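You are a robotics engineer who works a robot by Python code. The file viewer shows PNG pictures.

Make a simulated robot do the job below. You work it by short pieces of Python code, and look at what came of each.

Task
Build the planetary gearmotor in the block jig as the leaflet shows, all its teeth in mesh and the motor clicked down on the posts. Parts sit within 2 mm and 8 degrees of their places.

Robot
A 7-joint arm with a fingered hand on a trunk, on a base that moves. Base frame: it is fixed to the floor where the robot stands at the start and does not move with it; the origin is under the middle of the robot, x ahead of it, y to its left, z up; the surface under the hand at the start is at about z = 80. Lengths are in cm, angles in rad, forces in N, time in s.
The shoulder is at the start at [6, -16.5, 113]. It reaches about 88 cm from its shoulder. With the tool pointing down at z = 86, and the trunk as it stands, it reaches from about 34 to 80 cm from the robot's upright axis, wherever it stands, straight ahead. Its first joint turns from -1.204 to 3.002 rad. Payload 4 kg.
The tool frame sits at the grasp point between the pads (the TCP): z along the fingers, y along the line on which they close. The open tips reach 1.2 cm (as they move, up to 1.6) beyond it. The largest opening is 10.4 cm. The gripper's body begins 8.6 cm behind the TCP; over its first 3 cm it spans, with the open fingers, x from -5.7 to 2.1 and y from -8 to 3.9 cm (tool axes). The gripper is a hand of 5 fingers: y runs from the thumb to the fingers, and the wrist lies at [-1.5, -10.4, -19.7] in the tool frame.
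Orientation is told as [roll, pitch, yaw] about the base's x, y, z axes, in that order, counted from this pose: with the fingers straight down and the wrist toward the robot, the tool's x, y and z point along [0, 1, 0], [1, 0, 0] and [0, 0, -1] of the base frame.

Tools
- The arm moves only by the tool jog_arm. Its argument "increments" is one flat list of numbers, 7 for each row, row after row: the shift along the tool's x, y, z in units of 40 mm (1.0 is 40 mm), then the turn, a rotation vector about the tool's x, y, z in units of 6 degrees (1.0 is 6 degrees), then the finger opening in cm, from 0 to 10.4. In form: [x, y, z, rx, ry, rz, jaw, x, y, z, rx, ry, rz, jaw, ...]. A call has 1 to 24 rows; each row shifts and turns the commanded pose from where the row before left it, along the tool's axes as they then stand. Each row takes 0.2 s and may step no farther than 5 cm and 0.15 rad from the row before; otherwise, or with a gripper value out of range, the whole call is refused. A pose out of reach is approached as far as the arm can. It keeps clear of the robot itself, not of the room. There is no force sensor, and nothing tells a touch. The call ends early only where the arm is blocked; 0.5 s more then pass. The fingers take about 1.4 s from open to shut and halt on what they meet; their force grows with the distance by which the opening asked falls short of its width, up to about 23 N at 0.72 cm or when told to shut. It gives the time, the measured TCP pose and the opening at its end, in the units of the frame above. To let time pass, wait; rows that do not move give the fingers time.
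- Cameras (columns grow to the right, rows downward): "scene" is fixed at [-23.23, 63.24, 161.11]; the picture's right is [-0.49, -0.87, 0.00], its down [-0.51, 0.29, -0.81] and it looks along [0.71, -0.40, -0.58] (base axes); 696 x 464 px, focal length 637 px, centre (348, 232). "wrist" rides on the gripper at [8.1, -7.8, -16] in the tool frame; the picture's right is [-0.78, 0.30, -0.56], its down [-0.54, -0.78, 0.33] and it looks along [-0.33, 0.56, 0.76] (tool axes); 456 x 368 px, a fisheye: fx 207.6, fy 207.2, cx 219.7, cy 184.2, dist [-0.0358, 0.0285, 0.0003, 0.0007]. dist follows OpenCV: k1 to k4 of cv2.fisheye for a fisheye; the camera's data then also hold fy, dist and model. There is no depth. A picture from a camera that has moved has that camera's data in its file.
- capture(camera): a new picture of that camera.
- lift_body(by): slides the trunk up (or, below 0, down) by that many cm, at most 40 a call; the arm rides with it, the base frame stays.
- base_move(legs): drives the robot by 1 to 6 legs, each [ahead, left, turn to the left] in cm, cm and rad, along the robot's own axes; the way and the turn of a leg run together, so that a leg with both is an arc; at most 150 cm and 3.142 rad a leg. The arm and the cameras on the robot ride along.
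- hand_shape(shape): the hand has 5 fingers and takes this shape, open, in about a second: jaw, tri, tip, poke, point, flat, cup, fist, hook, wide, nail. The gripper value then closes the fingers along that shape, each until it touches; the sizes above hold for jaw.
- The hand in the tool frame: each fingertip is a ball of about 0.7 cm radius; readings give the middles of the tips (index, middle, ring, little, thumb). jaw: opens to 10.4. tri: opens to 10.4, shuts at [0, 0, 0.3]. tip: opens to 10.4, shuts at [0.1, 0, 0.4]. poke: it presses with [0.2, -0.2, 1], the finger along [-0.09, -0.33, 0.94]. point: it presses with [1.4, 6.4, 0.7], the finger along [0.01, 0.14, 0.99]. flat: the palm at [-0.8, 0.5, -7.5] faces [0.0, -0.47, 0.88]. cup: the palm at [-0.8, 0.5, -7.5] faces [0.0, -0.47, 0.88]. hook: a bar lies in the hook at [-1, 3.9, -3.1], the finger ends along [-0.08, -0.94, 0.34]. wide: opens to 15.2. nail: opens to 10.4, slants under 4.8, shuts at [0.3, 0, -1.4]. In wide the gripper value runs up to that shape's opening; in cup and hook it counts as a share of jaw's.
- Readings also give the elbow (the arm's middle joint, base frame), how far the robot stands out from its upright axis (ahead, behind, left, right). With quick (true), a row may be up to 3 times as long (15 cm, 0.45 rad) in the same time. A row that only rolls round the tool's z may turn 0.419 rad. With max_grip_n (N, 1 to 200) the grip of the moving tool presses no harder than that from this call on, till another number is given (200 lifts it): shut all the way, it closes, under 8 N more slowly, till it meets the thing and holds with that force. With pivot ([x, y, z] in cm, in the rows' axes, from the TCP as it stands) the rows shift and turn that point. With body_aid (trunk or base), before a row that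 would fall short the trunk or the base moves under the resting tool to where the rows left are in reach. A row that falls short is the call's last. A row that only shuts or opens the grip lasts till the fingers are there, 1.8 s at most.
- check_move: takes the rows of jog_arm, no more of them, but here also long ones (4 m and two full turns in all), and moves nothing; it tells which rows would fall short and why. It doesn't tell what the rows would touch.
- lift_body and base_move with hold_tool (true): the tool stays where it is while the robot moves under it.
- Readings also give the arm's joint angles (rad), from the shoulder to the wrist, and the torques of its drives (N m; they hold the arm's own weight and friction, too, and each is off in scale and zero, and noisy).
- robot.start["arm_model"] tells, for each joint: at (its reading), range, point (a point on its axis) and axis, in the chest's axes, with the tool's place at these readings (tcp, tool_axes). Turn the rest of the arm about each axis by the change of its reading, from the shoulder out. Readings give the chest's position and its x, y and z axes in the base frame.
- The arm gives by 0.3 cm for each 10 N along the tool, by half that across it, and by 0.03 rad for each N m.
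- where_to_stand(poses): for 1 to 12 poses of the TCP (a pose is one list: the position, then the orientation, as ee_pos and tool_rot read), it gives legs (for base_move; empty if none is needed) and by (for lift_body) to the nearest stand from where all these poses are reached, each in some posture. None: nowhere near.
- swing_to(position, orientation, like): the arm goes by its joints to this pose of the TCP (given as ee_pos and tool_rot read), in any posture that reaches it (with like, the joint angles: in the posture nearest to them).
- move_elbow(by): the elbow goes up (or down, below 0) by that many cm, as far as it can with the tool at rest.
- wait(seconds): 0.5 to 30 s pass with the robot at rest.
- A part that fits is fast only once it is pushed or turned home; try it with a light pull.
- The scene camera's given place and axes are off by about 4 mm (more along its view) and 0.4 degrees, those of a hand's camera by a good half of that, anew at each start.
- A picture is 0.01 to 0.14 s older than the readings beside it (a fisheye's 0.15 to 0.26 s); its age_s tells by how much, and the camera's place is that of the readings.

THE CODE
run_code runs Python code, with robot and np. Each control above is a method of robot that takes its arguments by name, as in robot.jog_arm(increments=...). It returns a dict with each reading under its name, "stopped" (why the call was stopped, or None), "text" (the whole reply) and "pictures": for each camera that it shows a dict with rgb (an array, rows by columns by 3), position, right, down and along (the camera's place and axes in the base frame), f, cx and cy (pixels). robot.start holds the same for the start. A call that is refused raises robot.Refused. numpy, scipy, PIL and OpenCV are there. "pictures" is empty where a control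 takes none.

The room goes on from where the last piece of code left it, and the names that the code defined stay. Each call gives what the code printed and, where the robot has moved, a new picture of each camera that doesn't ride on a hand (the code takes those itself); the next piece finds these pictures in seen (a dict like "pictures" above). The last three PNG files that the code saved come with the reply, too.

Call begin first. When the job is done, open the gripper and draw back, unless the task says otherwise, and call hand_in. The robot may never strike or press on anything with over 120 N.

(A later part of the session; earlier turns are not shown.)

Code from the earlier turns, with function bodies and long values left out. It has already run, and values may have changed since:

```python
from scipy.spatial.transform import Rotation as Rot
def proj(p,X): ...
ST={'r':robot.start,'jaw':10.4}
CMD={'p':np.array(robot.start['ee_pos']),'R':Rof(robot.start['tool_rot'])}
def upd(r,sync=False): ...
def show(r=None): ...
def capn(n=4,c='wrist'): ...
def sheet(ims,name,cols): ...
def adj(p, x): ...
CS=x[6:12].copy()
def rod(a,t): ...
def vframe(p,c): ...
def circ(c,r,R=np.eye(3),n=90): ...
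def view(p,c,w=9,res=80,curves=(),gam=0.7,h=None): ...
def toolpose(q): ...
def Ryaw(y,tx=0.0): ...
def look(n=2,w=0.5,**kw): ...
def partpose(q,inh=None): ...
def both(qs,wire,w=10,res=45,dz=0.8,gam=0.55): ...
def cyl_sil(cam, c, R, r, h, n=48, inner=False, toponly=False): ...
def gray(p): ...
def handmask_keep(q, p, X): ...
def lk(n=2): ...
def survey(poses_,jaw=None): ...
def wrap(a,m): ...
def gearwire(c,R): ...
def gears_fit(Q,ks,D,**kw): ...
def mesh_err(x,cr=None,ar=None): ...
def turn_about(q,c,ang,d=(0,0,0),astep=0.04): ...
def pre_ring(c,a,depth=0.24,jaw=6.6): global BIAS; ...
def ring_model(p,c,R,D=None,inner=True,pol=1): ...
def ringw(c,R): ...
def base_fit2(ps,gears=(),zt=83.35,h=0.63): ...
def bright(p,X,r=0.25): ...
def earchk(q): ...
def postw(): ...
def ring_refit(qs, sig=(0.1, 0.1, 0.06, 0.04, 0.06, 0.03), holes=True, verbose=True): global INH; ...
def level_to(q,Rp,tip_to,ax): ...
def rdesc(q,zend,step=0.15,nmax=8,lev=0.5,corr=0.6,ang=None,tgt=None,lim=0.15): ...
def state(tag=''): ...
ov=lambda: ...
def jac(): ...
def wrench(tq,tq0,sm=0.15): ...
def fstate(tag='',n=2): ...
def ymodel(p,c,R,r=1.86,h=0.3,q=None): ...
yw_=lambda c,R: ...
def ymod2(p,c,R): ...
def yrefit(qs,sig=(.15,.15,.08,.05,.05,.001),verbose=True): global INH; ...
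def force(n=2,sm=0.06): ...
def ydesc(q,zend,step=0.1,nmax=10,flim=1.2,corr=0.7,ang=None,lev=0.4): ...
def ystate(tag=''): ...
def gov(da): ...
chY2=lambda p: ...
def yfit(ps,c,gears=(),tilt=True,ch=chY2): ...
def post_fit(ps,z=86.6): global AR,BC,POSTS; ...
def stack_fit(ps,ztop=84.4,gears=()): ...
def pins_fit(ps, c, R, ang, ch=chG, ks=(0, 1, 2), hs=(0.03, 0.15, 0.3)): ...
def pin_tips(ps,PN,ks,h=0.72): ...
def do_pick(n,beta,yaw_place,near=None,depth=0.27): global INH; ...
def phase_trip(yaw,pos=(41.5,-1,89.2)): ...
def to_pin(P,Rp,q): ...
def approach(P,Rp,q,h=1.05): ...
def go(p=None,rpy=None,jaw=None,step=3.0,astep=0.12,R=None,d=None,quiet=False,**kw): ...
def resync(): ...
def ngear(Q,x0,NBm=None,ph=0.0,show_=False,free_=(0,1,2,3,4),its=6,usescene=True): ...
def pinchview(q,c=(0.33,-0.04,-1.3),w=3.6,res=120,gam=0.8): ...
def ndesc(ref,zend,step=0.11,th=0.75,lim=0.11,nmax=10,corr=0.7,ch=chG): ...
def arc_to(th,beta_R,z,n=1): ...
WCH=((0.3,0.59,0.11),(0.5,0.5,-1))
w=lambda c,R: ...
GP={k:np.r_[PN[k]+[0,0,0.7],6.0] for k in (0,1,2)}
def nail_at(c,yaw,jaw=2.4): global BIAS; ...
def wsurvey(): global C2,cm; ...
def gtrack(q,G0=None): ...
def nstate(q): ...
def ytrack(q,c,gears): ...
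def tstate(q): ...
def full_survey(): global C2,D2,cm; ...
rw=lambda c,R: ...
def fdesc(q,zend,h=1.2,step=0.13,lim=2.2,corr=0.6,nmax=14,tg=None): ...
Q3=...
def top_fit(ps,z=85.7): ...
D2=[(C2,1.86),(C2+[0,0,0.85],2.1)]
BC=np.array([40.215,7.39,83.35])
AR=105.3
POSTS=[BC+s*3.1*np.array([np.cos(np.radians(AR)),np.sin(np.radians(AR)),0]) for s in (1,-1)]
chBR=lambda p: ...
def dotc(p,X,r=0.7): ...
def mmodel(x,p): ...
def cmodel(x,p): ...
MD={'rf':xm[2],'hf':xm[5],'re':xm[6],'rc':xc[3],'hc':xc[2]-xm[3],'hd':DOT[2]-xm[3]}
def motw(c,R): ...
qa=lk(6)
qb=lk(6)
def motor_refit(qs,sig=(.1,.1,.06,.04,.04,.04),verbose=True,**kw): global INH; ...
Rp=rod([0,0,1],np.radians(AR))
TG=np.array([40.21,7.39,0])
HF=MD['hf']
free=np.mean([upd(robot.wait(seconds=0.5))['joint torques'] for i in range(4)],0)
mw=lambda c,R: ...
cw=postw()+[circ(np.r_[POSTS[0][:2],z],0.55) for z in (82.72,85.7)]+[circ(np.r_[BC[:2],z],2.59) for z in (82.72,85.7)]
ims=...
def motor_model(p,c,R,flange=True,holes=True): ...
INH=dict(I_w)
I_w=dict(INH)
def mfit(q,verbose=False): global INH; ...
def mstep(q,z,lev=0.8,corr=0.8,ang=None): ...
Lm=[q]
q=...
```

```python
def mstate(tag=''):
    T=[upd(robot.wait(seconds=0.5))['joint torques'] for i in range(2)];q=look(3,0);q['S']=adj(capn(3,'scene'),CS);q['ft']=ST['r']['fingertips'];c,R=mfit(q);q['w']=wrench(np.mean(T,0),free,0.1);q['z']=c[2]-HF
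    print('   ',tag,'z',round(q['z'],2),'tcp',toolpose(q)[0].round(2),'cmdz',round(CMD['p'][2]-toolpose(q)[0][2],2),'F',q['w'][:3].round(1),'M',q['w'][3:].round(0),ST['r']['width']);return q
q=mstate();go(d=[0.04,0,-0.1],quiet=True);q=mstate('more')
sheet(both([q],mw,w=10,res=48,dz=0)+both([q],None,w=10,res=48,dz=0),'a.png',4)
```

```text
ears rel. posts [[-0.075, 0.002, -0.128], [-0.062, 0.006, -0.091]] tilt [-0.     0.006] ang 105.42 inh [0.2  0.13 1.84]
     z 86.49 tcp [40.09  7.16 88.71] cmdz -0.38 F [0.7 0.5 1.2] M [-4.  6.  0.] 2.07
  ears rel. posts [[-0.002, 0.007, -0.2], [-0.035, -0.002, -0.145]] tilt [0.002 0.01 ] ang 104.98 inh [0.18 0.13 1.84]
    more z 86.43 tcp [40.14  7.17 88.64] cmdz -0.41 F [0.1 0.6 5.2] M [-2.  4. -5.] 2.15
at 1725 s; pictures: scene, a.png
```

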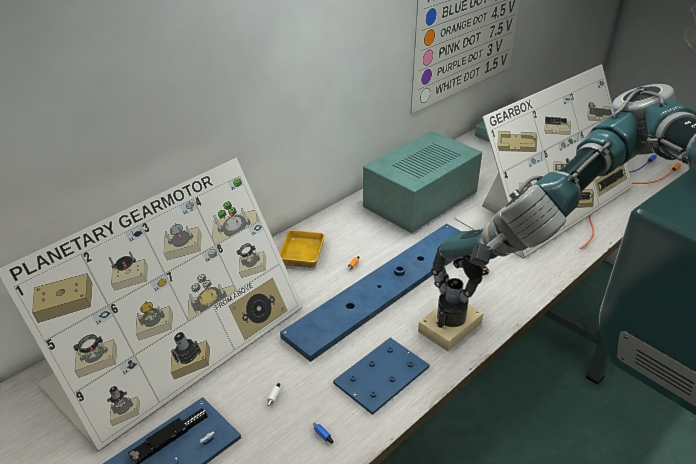

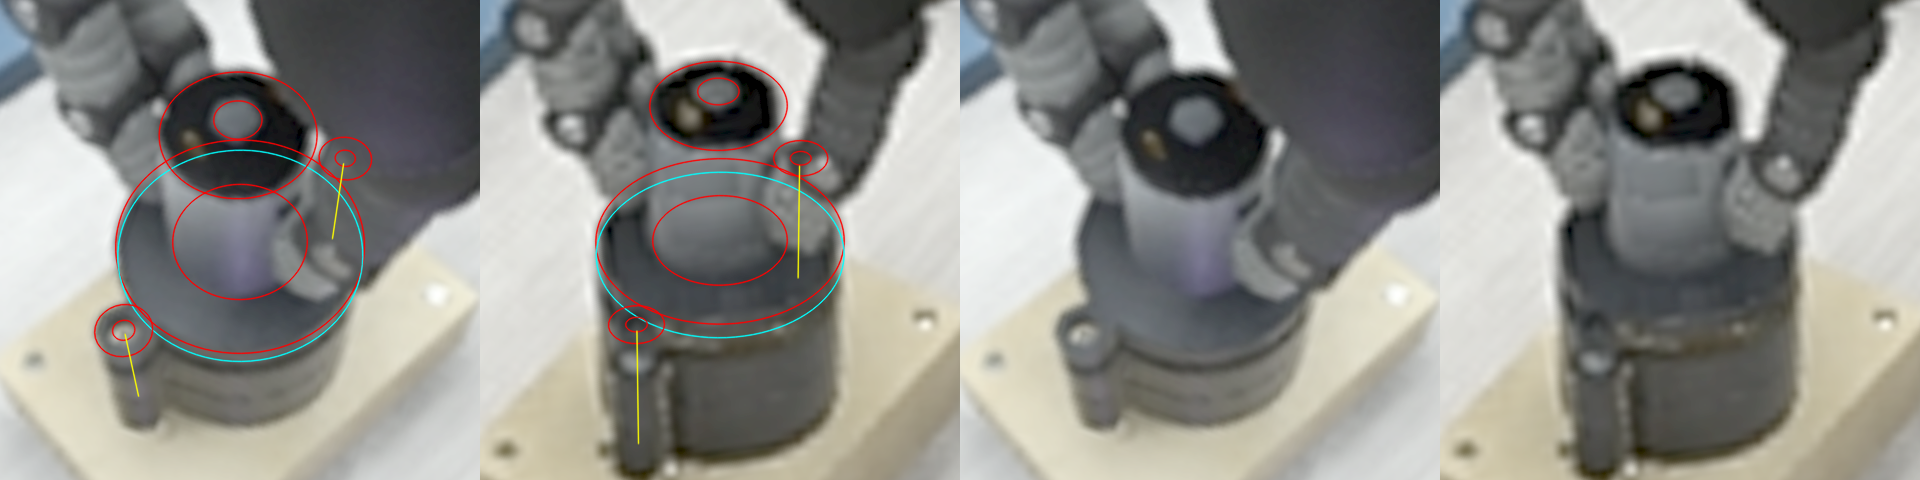

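```python
go(d=[0,0,0.08],quiet=True);q=mstate('ease')
for a in (2.5,-5,2.5):
    c,R=partpose(q);turn_about(q,c,np.radians(a),d=(0,0,0));q=mstate('turn %.1f'%a)
    if q['z']<86.33: break
```

```text
ears rel. posts [[0.026, 0.001, -0.198], [-0.021, -0.012, -0.142]] tilt [0.005 0.011] ang 104.85 inh [0.18 0.12 1.83]
    ease z 86.43 tcp [40.17  7.17 88.64] cmdz -0.33 F [-0.1  0.2  4.6] M [-2.  8. -1.] 2.15
  ears rel. posts [[-0.041, -0.044, -0.296], [0.147, 0.013, -0.096]] tilt [0.043 0.047] ang 107.11 inh [0.15 0.18 1.83]
    turn 2.5 z 86.4 tcp [40.18  7.18 88.61] cmdz -0.3 F [ 1.1 -0.2  2.5] M [-3.  7.  4.] 1.81
  ears rel. posts [[-0.006, 0.106, -0.354], [-0.237, 0.049, -0.194]] tilt [0.07  0.043] ang 103.1 inh [0.35 0.04 1.86]
    turn -5.0 z 86.32 tcp [40.18  7.12 88.56] cmdz -0.24 F [ 0.4 -0.4 -0.4] M [-4.  5. -2.] 1.85
at 1731 s; pictures: scene
```

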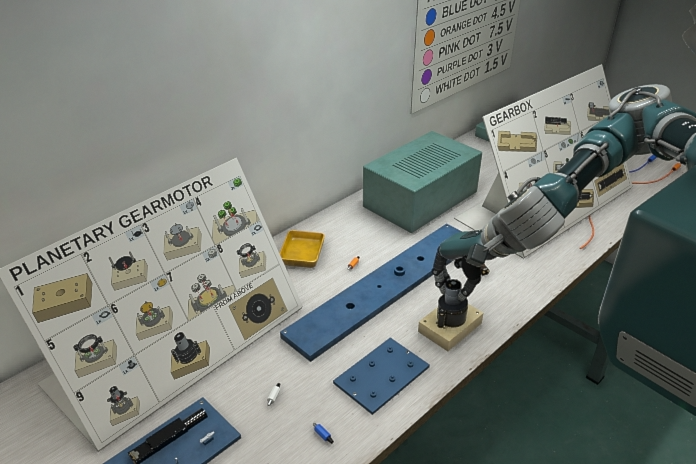

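```python
q=mstate();mfit(q,True);print(q['ft'])
sheet(both([q],mw,w=10,res=60,dz=0)+both([q],None,w=10,res=60,dz=0),'a.png',2)
```

```text
ears rel. posts [[-0.171, 0.15, -0.29], [-0.277, 0.122, -0.248]] tilt [0.087 0.029] ang 104.29 inh [ 0.43 -0.04  1.85]
     z 86.33 tcp [40.18  7.11 88.56] cmdz -0.24 F [ 0.6 -0.7 -0. ] M [-4. 11.  4.] 1.85
fit n 136 med 0.221 x [0.023, -0.023, 0.011, 0.004, 0.006, -0.003] sd [0.011, 0.012, 0.014, 0.003, 0.003, 0.005]
  ears rel. posts [[-0.212, 0.166, -0.267], [-0.297, 0.143, -0.262]] tilt [0.092 0.025] ang 104.49 inh [ 0.45 -0.07  1.85]
[[0.82, 1.52, 0.22], [-0.78, 1.62, 0.41], [-2.6, -0.44, -6.7], [-3.57, -0.6, -7.1], [-0.04, -1.42, 0.18]]
at 1732 s; pictures: scene, a.png
```

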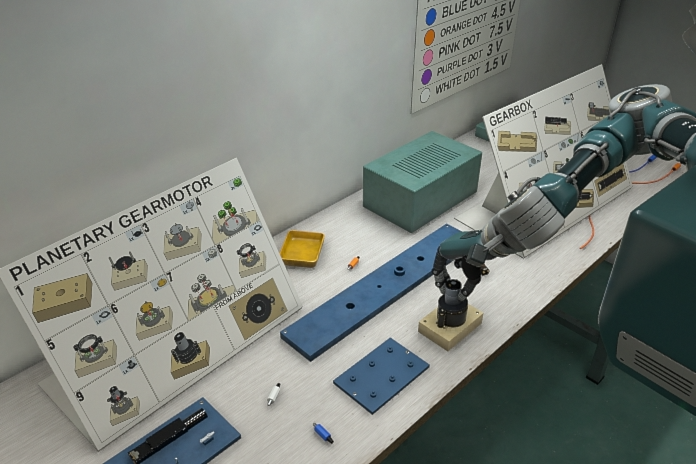

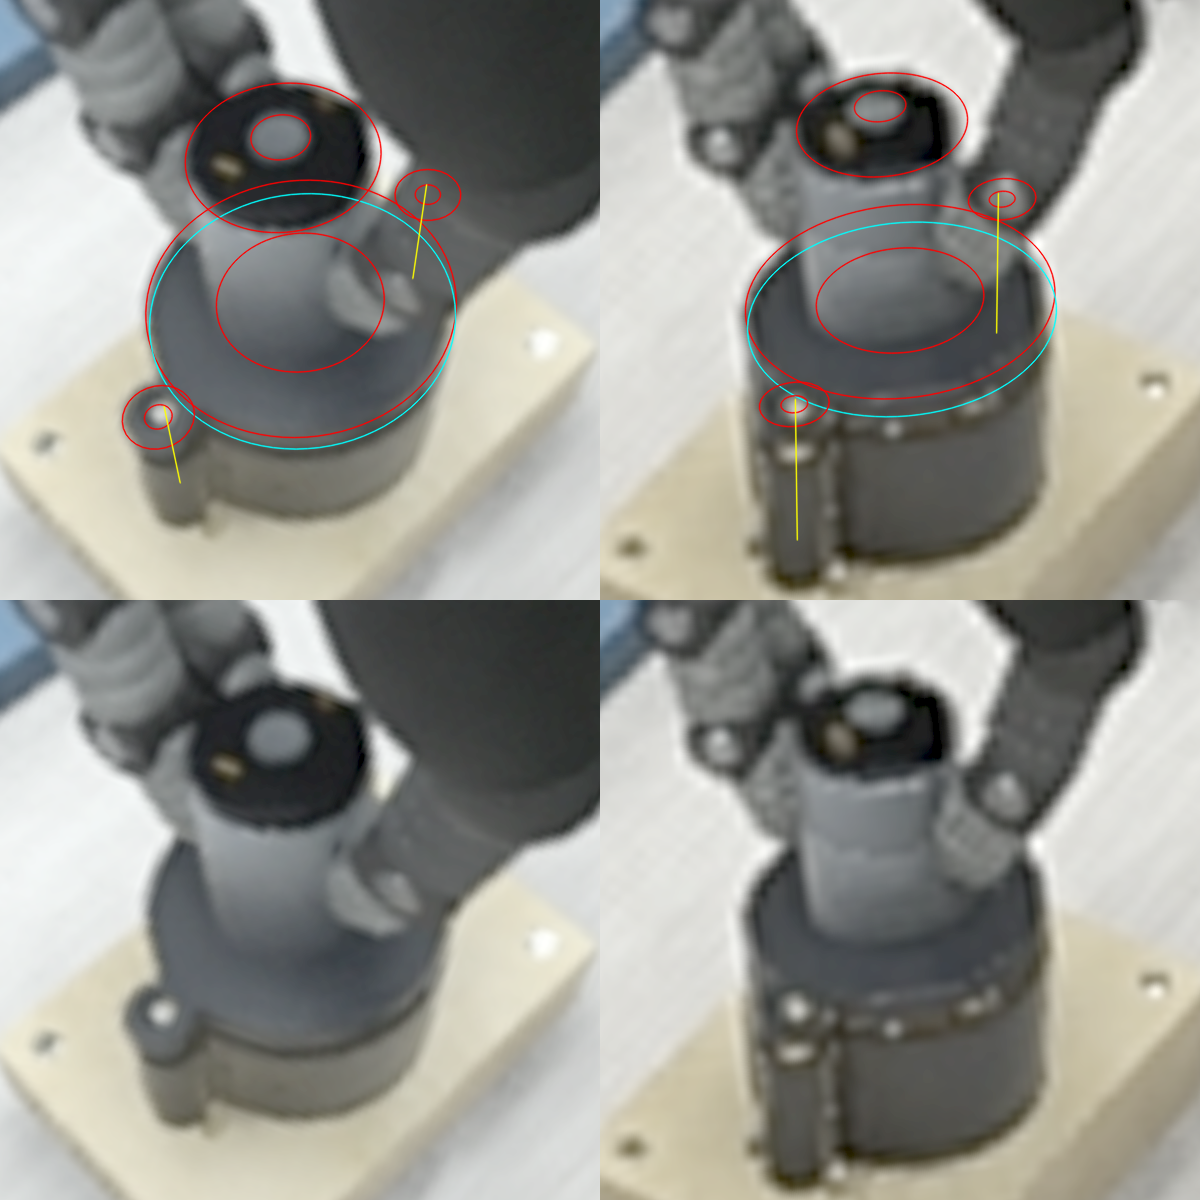

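```python
for i in range(3):
    go(d=[-0.03,0,0.2],step=0.1,quiet=True);q=mstate('up')
    if q['w'][2]<-4: break
else:
    go(d=[0,0,2.5],step=0.4,quiet=True);q=lk(4);show();print(q['ft'])
sheet(both([q],mw,w=10,res=48,dz=0)+both([q],None,w=10,res=48,dz=0),'a.png',4)
```

```text
ears rel. posts [[-0.153, 0.213, -0.159], [-0.408, 0.15, -0.072]] tilt [0.078 0.032] ang 102.88 inh [ 0.45 -0.03  1.85]
    up z 86.48 tcp [40.12  7.14 88.71] cmdz -0.2 F [ 0.5 -0.4  0.3] M [-5.  8.  1.] 1.76
  ears rel. posts [[-0.224, 0.249, 0.032], [-0.45, 0.195, 0.237]] tilt [0.08  0.053] ang 103.15 inh [ 0.41 -0.06  1.85]
    up z 86.73 tcp [40.08  7.24 88.95] cmdz -0.24 F [ 0.6 -0.9 -0.4] M [-0.  5.  6.] 1.77
  ears rel. posts [[-0.217, 0.225, 0.264], [-0.458, 0.164, 0.315]] tilt [0.077 0.026] ang 102.99 inh [ 0.44 -0.01  1.85]
    up z 86.89 tcp [40.04  7.15 89.11] cmdz -0.2 F [ 0.9 -0.1 -0. ] M [1. 5. 2.] 1.77
t 1739.6 pos [40.08, 7.19, 91.66] rot [0.012, 0.004, 0.251] w 1.76 stop None | cmd [39.99  7.19 91.41] [ 0.015 -0.005  0.259]
[[0.86, 1.61, 0.36], [-0.79, 1.53, 0.31], [-2.6, -0.44, -6.7], [-3.57, -0.6, -7.1], [-0.07, -1.31, 0.24]]
at 1740 s; pictures: scene, a.png
```

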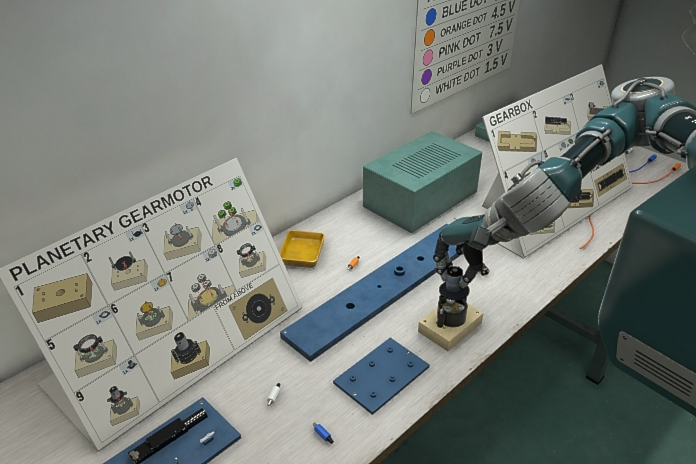

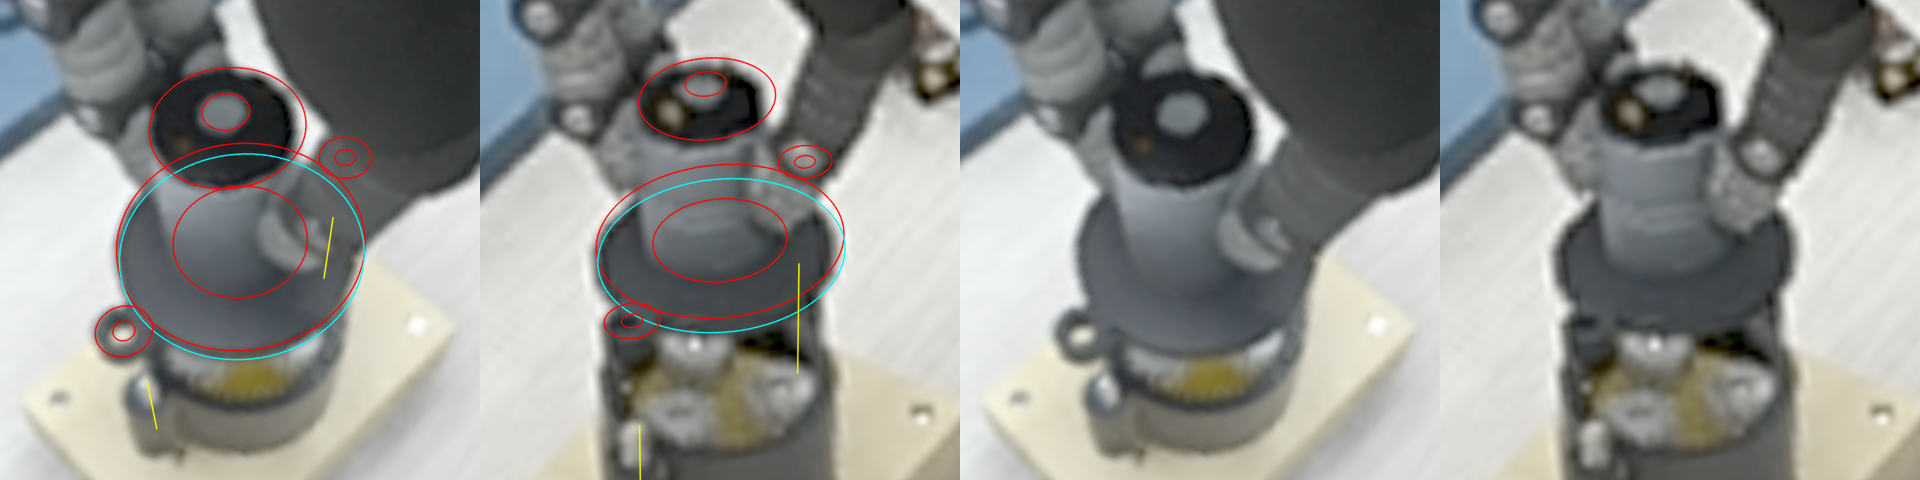

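```python
go([43.5,-1.8,91.3],step=1.2,quiet=True);go([41,-3.2,87],step=0.8,quiet=True);qa=lk(6);go(d=[-0.4,-0.6,-0.3],quiet=True);qb=lk(6)
for p in (qa,qb): p['fi']=(0,1)
for i in range(3): motor_refit([qa,qb],sig=(.15,.15,.2,.05,.05,.05))
print(qa['ft'],qb['ft']);show()
sheet(both([qa,qb],motw,w=9,res=54,dz=1.5)+both([qa,qb],None,w=9,res=54,dz=1.5),'a.png',4)
```

```text
fit n 464 med 0.169 x [0.008, 0.099, 0.319, 0.012, 0.04, -0.003] sd [0.005, 0.006, 0.013, 0.002, 0.002, 0.003]
  ears rel. posts [[0.375, -10.769, -2.068], [0.149, -10.824, -2.27]] tilt [ 0.098 -0.01 ] ang 103.15 inh [0.45 0.09 2.17]
fit n 462 med 0.17 x [-0.001, 0.002, 0.006, 0.0, 0.001, -0.0] sd [0.005, 0.006, 0.013, 0.002, 0.002, 0.002]
  ears rel. posts [[0.377, -10.77, -2.072], [0.151, -10.824, -2.278]] tilt [ 0.098 -0.011] ang 103.15 inh [0.45 0.09 2.17]
fit n 462 med 0.17 x [-0.0, 0.0, 0.0, 0.0, 0.0, -0.0] sd [0.005, 0.006, 0.013, 0.002, 0.002, 0.002]
  ears rel. posts [[0.377, -10.77, -2.072], [0.151, -10.824, -2.278]] tilt [ 0.098 -0.011] ang 103.15 inh [0.45 0.09 2.17]
[[0.86, 1.61, 0.36], [-0.91, 1.47, 0.43], [-2.6, -0.44, -6.7], [-3.57, -0.6, -7.1], [-0.01, -1.4, 0.15]] [[0.86, 1.61, 0.36], [-0.91, 1.47, 0.43], [-2.6, -0.44, -6.7], [-3.57, -0.6, -7.1], [-0.01, -1.4, 0.15]]
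t 1745.3 pos [40.37, -3.9, 87.01] rot [0.012, 0.004, 0.251] w 1.65 stop None | cmd [40.6 -3.8 86.7] [ 0.015 -0.005  0.259]
at 1745 s; pictures: scene, a.png
```

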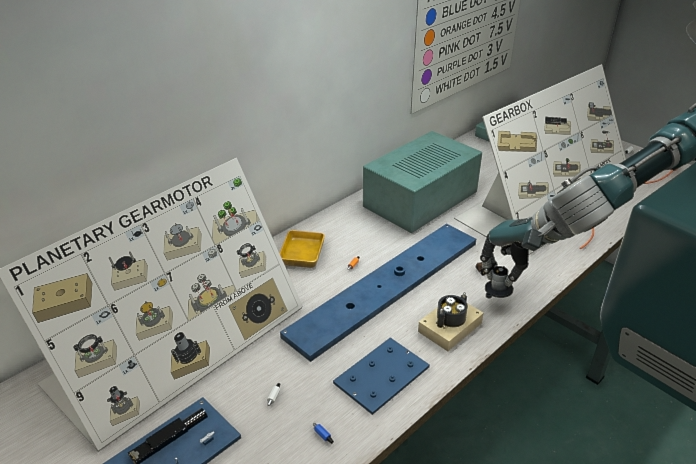

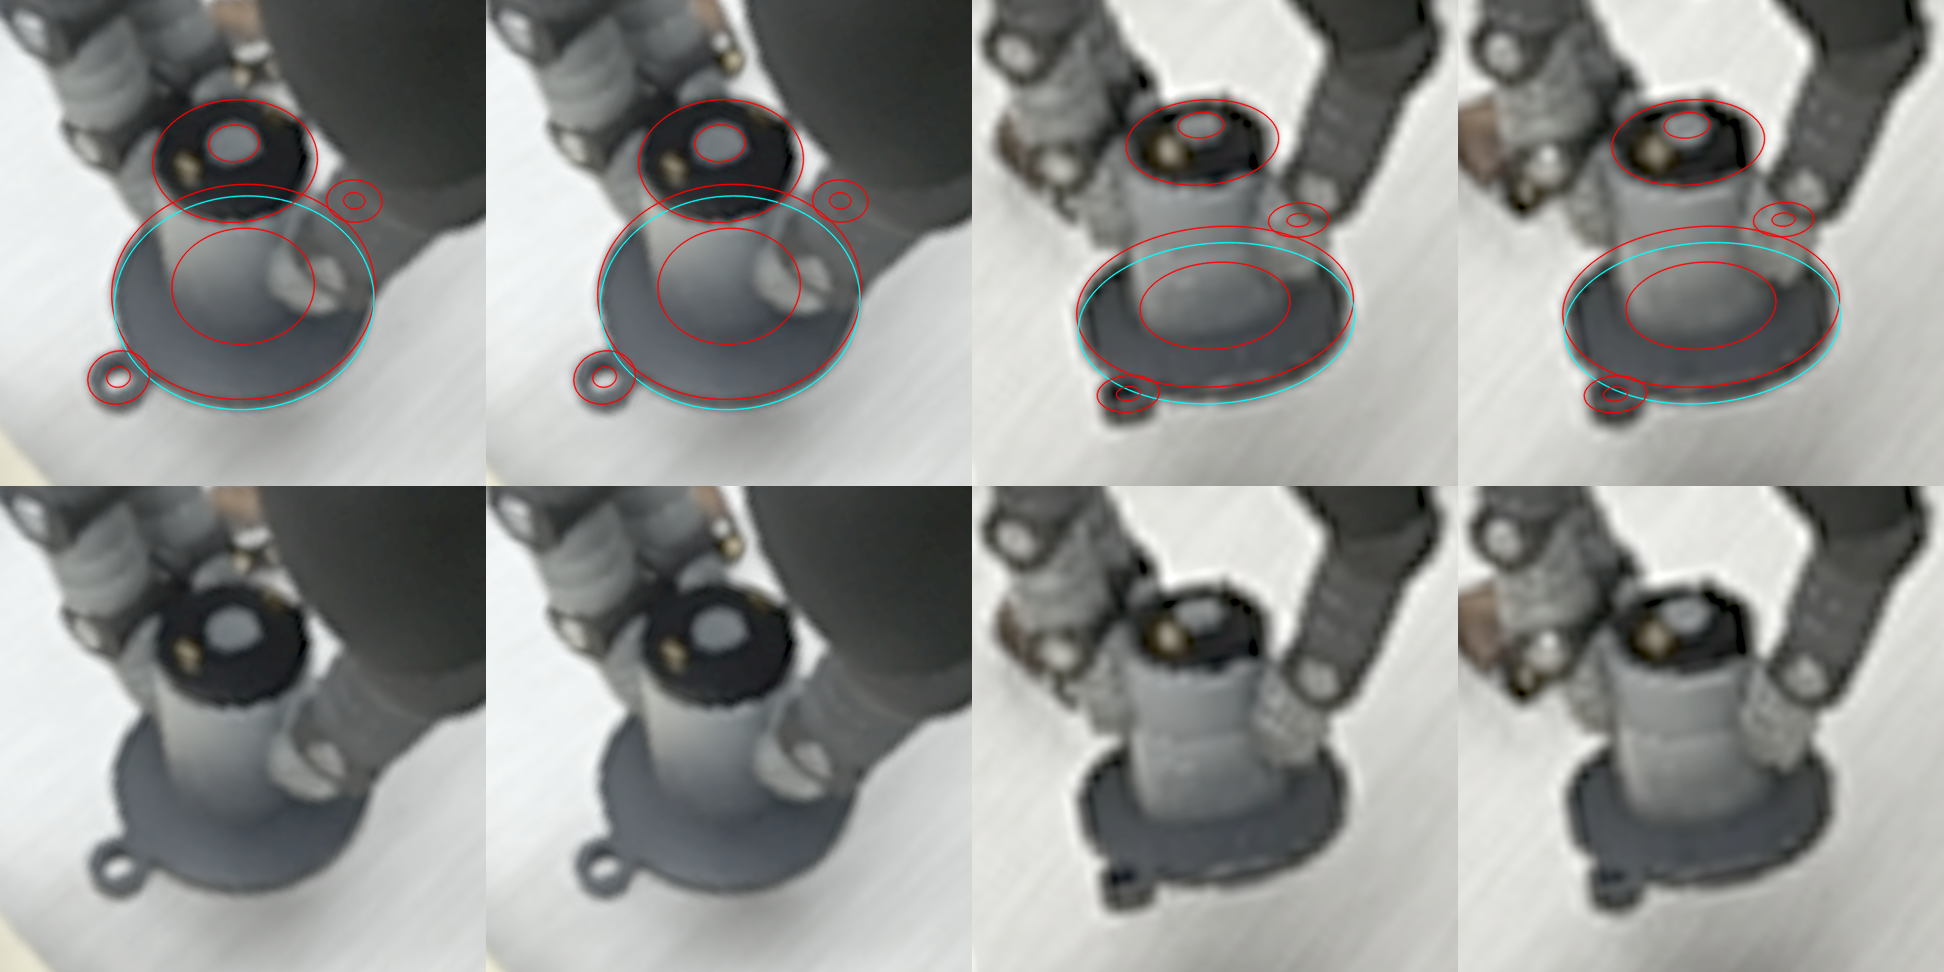

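```python
go(d=[0,0,5],step=0.8,quiet=True);show()
Q4=survey([((45,4,92),0.1),((46,8,92),0.5),((46.2,9,91.5),0.9)])
GP0={k:GP[k].copy() for k in GP}
gears_fit(Q4,[0,1,2],D2,chs=WCH);cm=np.mean([GP[k][:3] for k in GP],0);print(cm)
print([(float(mesh_err(GP[k],BC,AR)[0])) for k in GP])
def sunph(G,c):
    o=[]
    for k in G:
        th=np.degrees(np.arctan2(*(G[k][:2]-c[:2])[::-1]));o.append(round((th-1.25*(G[k][3]-th)-AR+15)%30-15,1))
    return o
print('sun phase needed rel. ear: before',sunph(GP0,np.mean([GP0[k][:3] for k in GP0],0)),'now',sunph(GP,cm),ST['r']['width'])
sheet([view(p,cm,8,75,sum([gearwire(GP[k][:3],rod([0,0,1],np.radians(GP[k][3]))) for k in GP],[]),gam=0.7) for p in Q4],'a.png',3)
```

```text
t 1747.1 pos [40.4, -3.93, 92.05] rot [0.012, 0.004, 0.251] w 1.54 stop None | cmd [40.6 -3.8 91.7] [ 0.015 -0.005  0.259]
  centre [39.959  8.773 85.447] phase 1.1 per view [1.  0.9 1.5] [0.03 0.04 0.04] cost [0.89 0.87 0.87]
0 r 1.409 ang 100.8 z 0.597
  centre [39.16   6.577 85.439] phase 2.4 per view [1.4 3.3 1.6] [0.05 0.11 0.06] cost [0.88 0.73 0.78]
1 r 1.337 ang 97.4 z 0.589
  centre [41.411  6.994 85.498] phase 3.3 per view [3.1 3.5 3.3] [0.05 0.06 0.08] cost [0.8  0.93 0.8 ]
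2 r 1.253 ang 101.6 z 0.648
[40.17658304  7.44796458 85.46129056]
[-0.063, -0.115, -0.007]
sun phase needed rel. ear: before [np.float64(-9.0), np.float64(-13.4), np.float64(-12.7)] now [np.float64(-3.2), np.float64(-1.9), np.float64(-4.9)] 1.65
at 1752 s; pictures: scene, a.png
```

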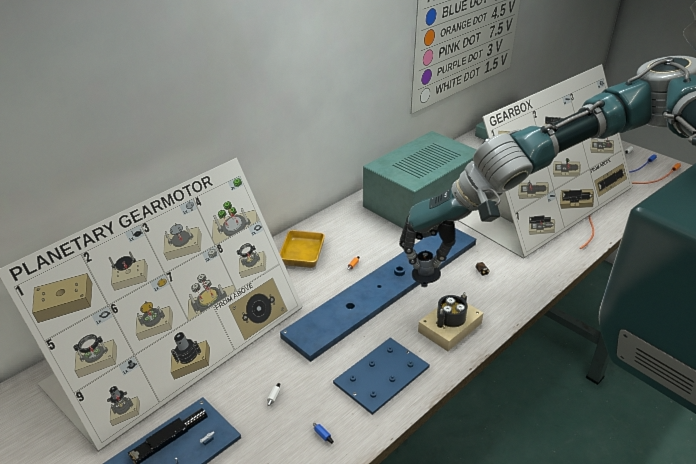

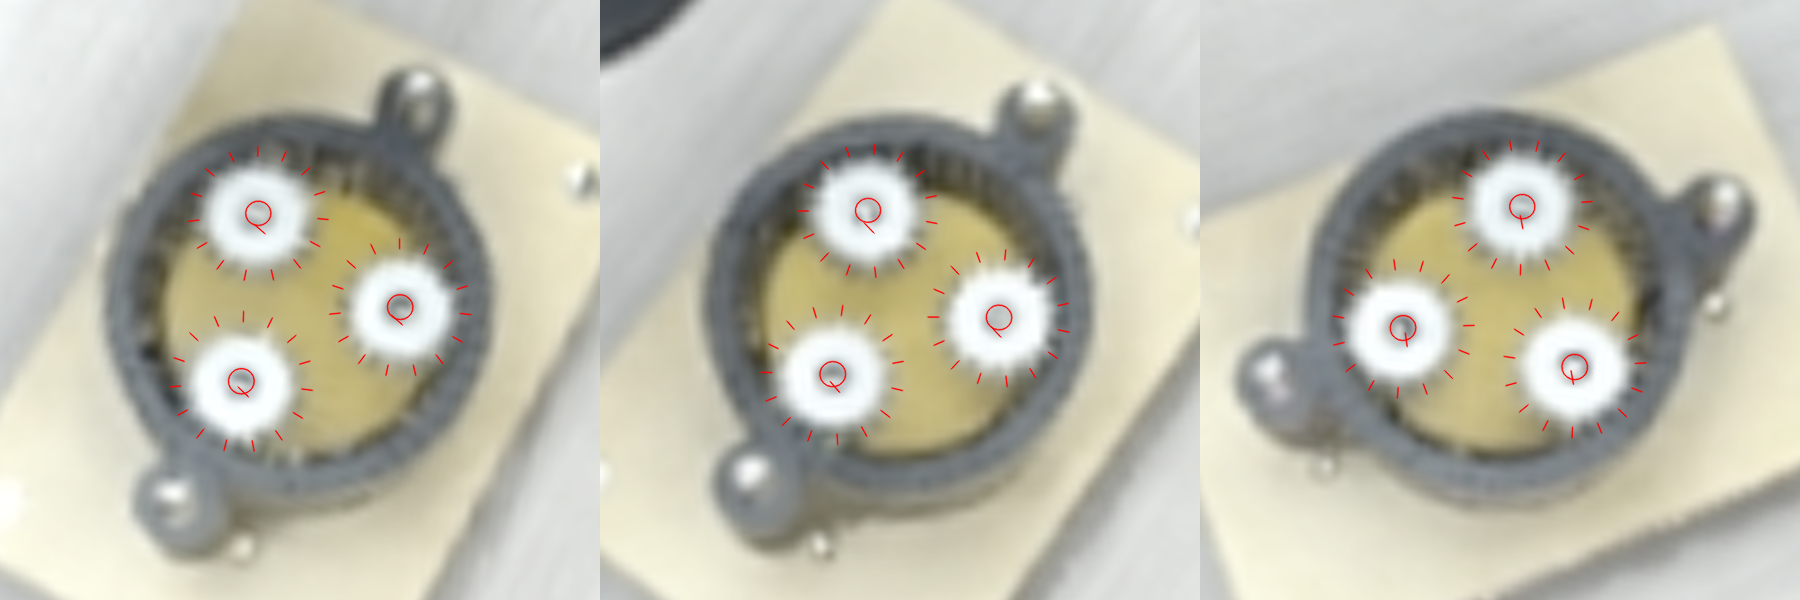

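```python
x=top_fit(Q4);print(np.degrees(x[4]))
go([43,-2.5,92],R=Ryaw(0.27),step=1.5,quiet=True);q=look(2)
level_to(q,Rp,[41,-3.2,85.5],HF);qa=lk(6);go(d=[-0.4,-0.6,-0.3],quiet=True);qb=lk(6)
for p in (qa,qb): p['fi']=(0,1)
for i in range(2): motor_refit([qa,qb],sig=(.15,.15,.2,.05,.05,.05))
print(qb['ft']);show();I_w=dict(INH)
sheet(both([qa,qb],motw,w=9,res=54,dz=1.5),'a.png',4)
```

```text
fit n 200 med 0.113 x [40.176, 7.475, 2.588, 85.678, 1.814, 0.547] sd [0.007, 0.005, 0.007, 0.042, 0.003, 0.007]
103.95545137783742
fit n 442 med 0.152 x [0.017, -0.017, 0.073, -0.006, 0.033, 0.006] sd [0.005, 0.005, 0.013, 0.002, 0.002, 0.002]
  ears rel. posts [[0.361, -11.056, -1.242], [0.332, -11.06, -1.445]] tilt [ 0.002 -0.033] ang 105.03 inh [0.47 0.07 2.25]
fit n 441 med 0.15 x [0.0, 0.0, 0.001, 0.0, 0.0, -0.0] sd [0.005, 0.005, 0.013, 0.002, 0.002, 0.002]
  ears rel. posts [[0.361, -11.056, -1.242], [0.333, -11.06, -1.448]] tilt [ 0.003 -0.034] ang 105.04 inh [0.47 0.07 2.25]
[[0.93, 1.59, 0.26], [-0.97, 1.43, 0.28], [-2.6, -0.44, -6.7], [-3.57, -0.6, -7.1], [0.0, -1.48, 0.3]]
t 1758.8 pos [40.29, -4.16, 87.88] rot [-0.025, -0.092, 0.287] w 1.7 stop None | cmd [40.51 -4.15 87.57] [-0.025 -0.097  0.3  ]
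at 1759 s; pictures: scene, a.png
```

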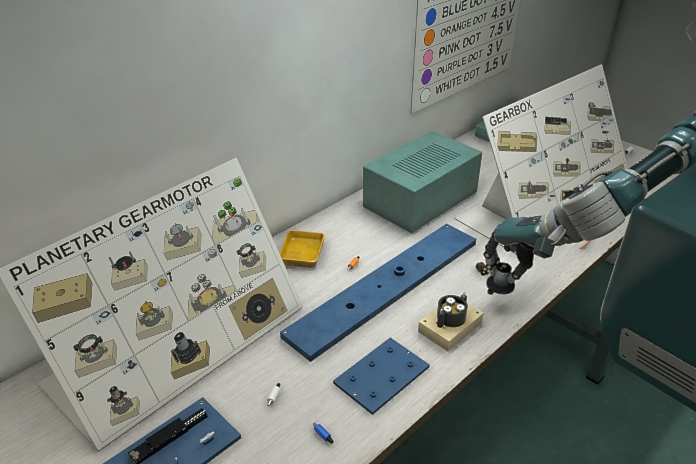

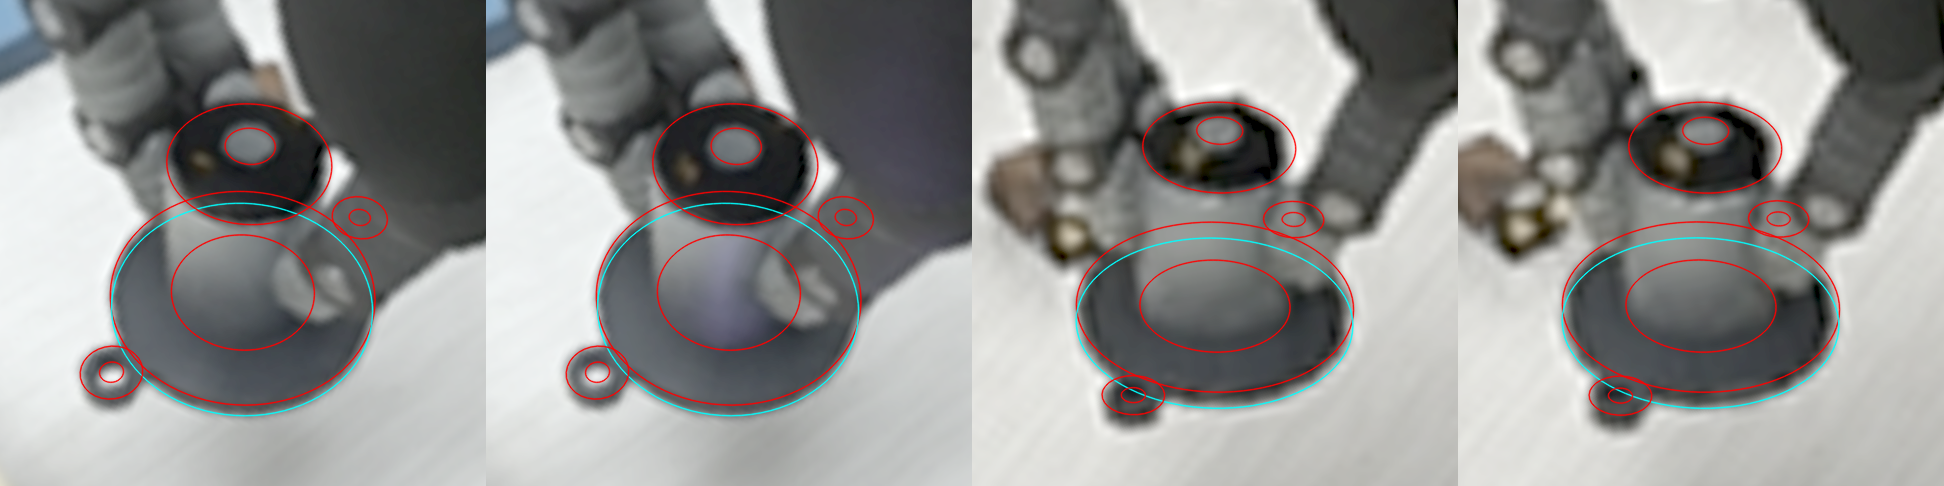

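```python
BC=np.array([40.176,7.47,83.35]);AR=104.0;POSTS=[BC+s*3.1*np.array([np.cos(np.radians(AR)),np.sin(np.radians(AR)),0]) for s in (1,-1)];PTOP=np.r_[BC[:2],86.6];TG=np.r_[BC[:2],0];Rp=rod([0,0,1],np.radians(AR))
def mfit(q,verbose=False,sz=0.04):
    q['fi']=(0,1);return motor_refit([q],sig=(.06,.06,sz,.02,.02,.02),verbose=verbose)
go(d=[0,0,3.3],step=0.9,quiet=True);q=look(2);print(partpose(q)[0])
level_to(q,Rp,[TG[0],TG[1],88.6],HF);q=lk(4);mfit(q);show()
level_to(q,Rp,[TG[0],TG[1],87.3],HF);q=lk(4);mfit(q)
free=np.mean([upd(robot.wait(seconds=0.5))['joint torques'] for i in range(3)],0)
for i in range(3):
    q=mstep(q,86.85)
    if q['e']<0.075: break
print(q['ft'])
sheet(both([q],mw,w=10,res=48,dz=0)+both([q],None,w=10,res=48,dz=0),'a.png',4)
```

```text
[40.70770694 -3.66254727 88.38710494]
  ears rel. posts [[0.116, 0.005, 1.961], [0.075, -0.005, 2.034]] tilt [-0.012  0.009] ang 103.61 inh [0.47 0.06 2.2 ]
t 1766.0 pos [40.06, 7.11, 91.24] rot [-0.058, -0.084, 0.274] w 1.7 stop None | cmd [39.96  7.07 91.48] [-0.059 -0.088  0.285]
  ears rel. posts [[0.018, 0.05, 0.676], [-0.017, 0.041, 0.695]] tilt [0.    0.003] ang 103.66 inh [0.48 0.06 2.21]
  ears rel. posts [[-0.0, -0.04, 0.228], [-0.086, -0.061, 0.24]] tilt [0.002 0.002] ang 103.18 inh [0.49 0.05 2.2 ]
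     z 86.83 cmdz 0.32 F [ 0.   0.3 -0.4] M [ 1. -3. -3.]
  ears rel. posts [[-0.008, 0.021, 0.21], [0.038, 0.033, 0.18]] tilt [ 0.016 -0.001] ang 104.43 inh [0.49 0.06 2.21]
     z 86.79 cmdz 0.37 F [-0.   0.  -0.4] M [ 1. -1. -2.]
[[0.93, 1.59, 0.26], [-0.97, 1.43, 0.28], [-2.6, -0.44, -6.7], [-3.57, -0.6, -7.1], [0.01, -1.47, 0.18]]
at 1771 s; pictures: scene, a.png
```

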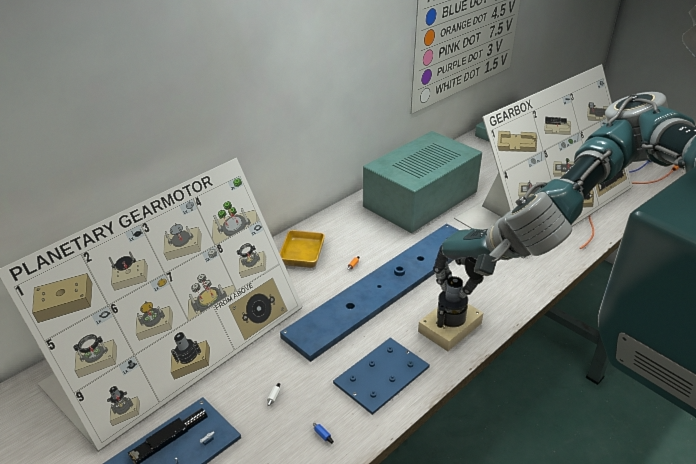

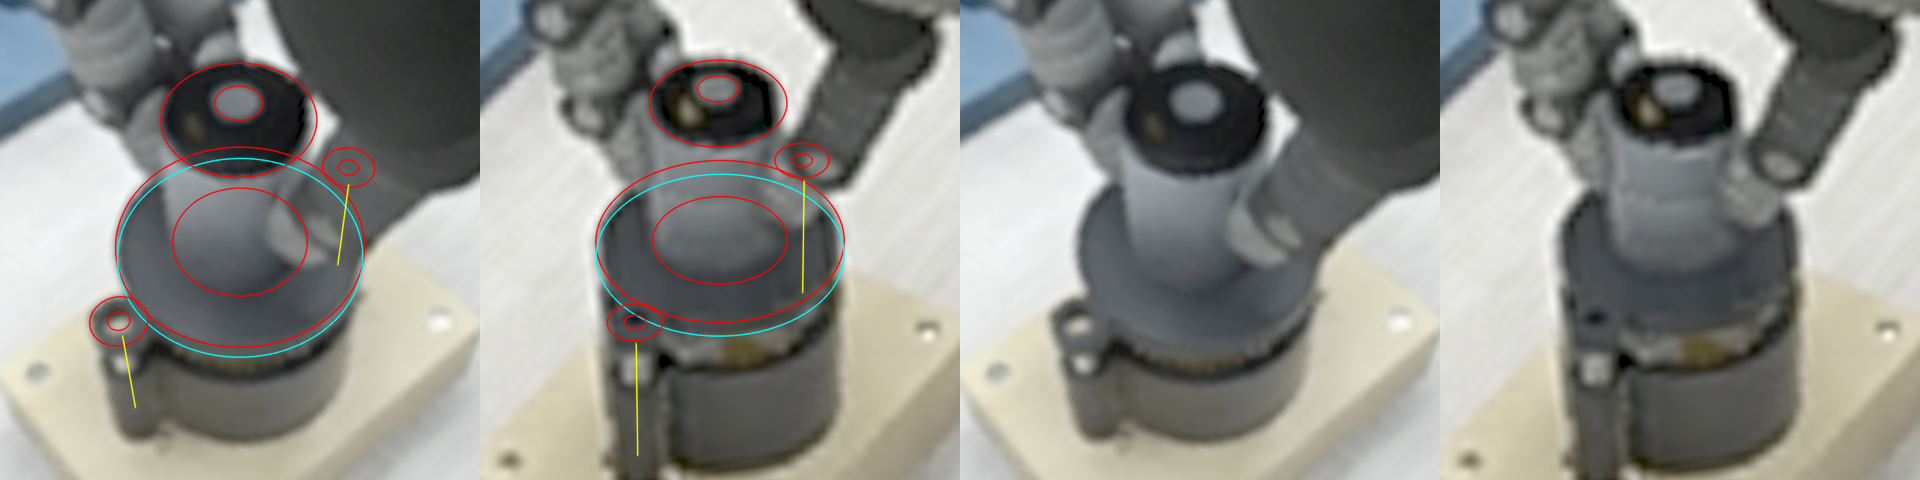

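```python
Lm=[]
for i in range(10):
    z=q['z']-0.12
    if q['e']>0.11 and q['z']>86.55: z=q['z']
    q=mstep(q,z,lev=0.5,corr=0.6);Lm.append(q)
    if q['w'][2]>2 or q['z']<85.8: break
print(q['ft'])
Lm=Lm[-5:]
sheet([view(p,np.r_[POSTS[0][:2],86.3],3.5,110,gam=0.6) for p in Lm]+[view(p['S'],np.r_[POSTS[0][:2],86.3],3.5,110,gam=0.6) for p in Lm],'b.png',len(Lm))
sheet(both([q],mw,w=10,res=48,dz=0)+both([q],None,w=10,res=48,dz=0),'a.png',4)
```

```text
ears rel. posts [[-0.069, -0.019, 0.093], [-0.058, -0.015, 0.003]] tilt [ 0.014 -0.011] ang 104.11 inh [0.49 0.07 2.22]
     z 86.65 cmdz 0.38 F [ 0.5  0.1 -1. ] M [ 1.  3. -3.]
  ears rel. posts [[-0.003, 0.009, -0.088], [-0.004, 0.009, -0.114]] tilt [ 0.015 -0.001] ang 103.99 inh [0.48 0.08 2.26]
     z 86.5 cmdz 0.38 F [ 0.6  0.3 -1.4] M [ 2. -3.  1.]
  ears rel. posts [[0.079, 0.019, -0.205], [0.045, 0.011, -0.266]] tilt [ 0.005 -0.009] ang 103.67 inh [0.49 0.08 2.28]
     z 86.36 cmdz 0.37 F [0.4 0.  0.2] M [ 2.  4. -1.]
  ears rel. posts [[-0.008, 0.013, -0.297], [0.033, 0.023, -0.338]] tilt [ 0.005 -0.005] ang 104.4 inh [0.47 0.09 2.29]
     z 86.28 cmdz 0.33 F [ 1.  -0.6  0.1] M [ 1.  4. -0.]
  ears rel. posts [[-0.004, -0.033, -0.461], [0.033, -0.023, -0.478]] tilt [ 0.009 -0.   ] ang 104.35 inh [0.49 0.09 2.29]
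     z 86.13 cmdz 0.35 F [ 0.5  0.3 -0.8] M [-2.  1. -1.]
  ears rel. posts [[0.012, 0.02, -0.519], [-0.001, 0.017, -0.525]] tilt [-0.009 -0.003] ang 103.88 inh [0.5  0.08 2.29]
     z 86.08 cmdz 0.28 F [ 0.5  0.3 -0.6] M [ 1.  2. -0.]
  ears rel. posts [[0.005, 0.011, -0.692], [0.018, 0.015, -0.719]] tilt [-0.01  -0.007] ang 104.13 inh [0.58 0.09 2.29]
     z 85.89 cmdz 0.34 F [ 0.3 -0.2 -0.6] M [ 0.  2. -1.]
  ears rel. posts [[0.002, 0.034, -0.752], [0.033, 0.042, -0.767]] tilt [ 0.006 -0.001] ang 104.3 inh [0.57 0.06 2.3 ]
     z 85.84 cmdz 0.27 F [ 0.1 -1.3  0.4] M [-1.  3.  2.]
  ears rel. posts [[-0.054, 0.008, -0.863], [-0.017, 0.017, -0.885]] tilt [-0.009 -0.006] ang 104.36 inh [0.57 0.1  2.31]
     z 85.73 cmdz 0.26 F [ 2.3 -0.4  0. ] M [-1.  4. -0.]
[[0.93, 1.59, 0.26], [-1.0, 1.38, 0.37], [-2.6, -0.44, -6.7], [-3.57, -0.6, -7.1], [0.09, -1.38, 0.22]]
at 1782 s; pictures: scene, b.png, a.png
```

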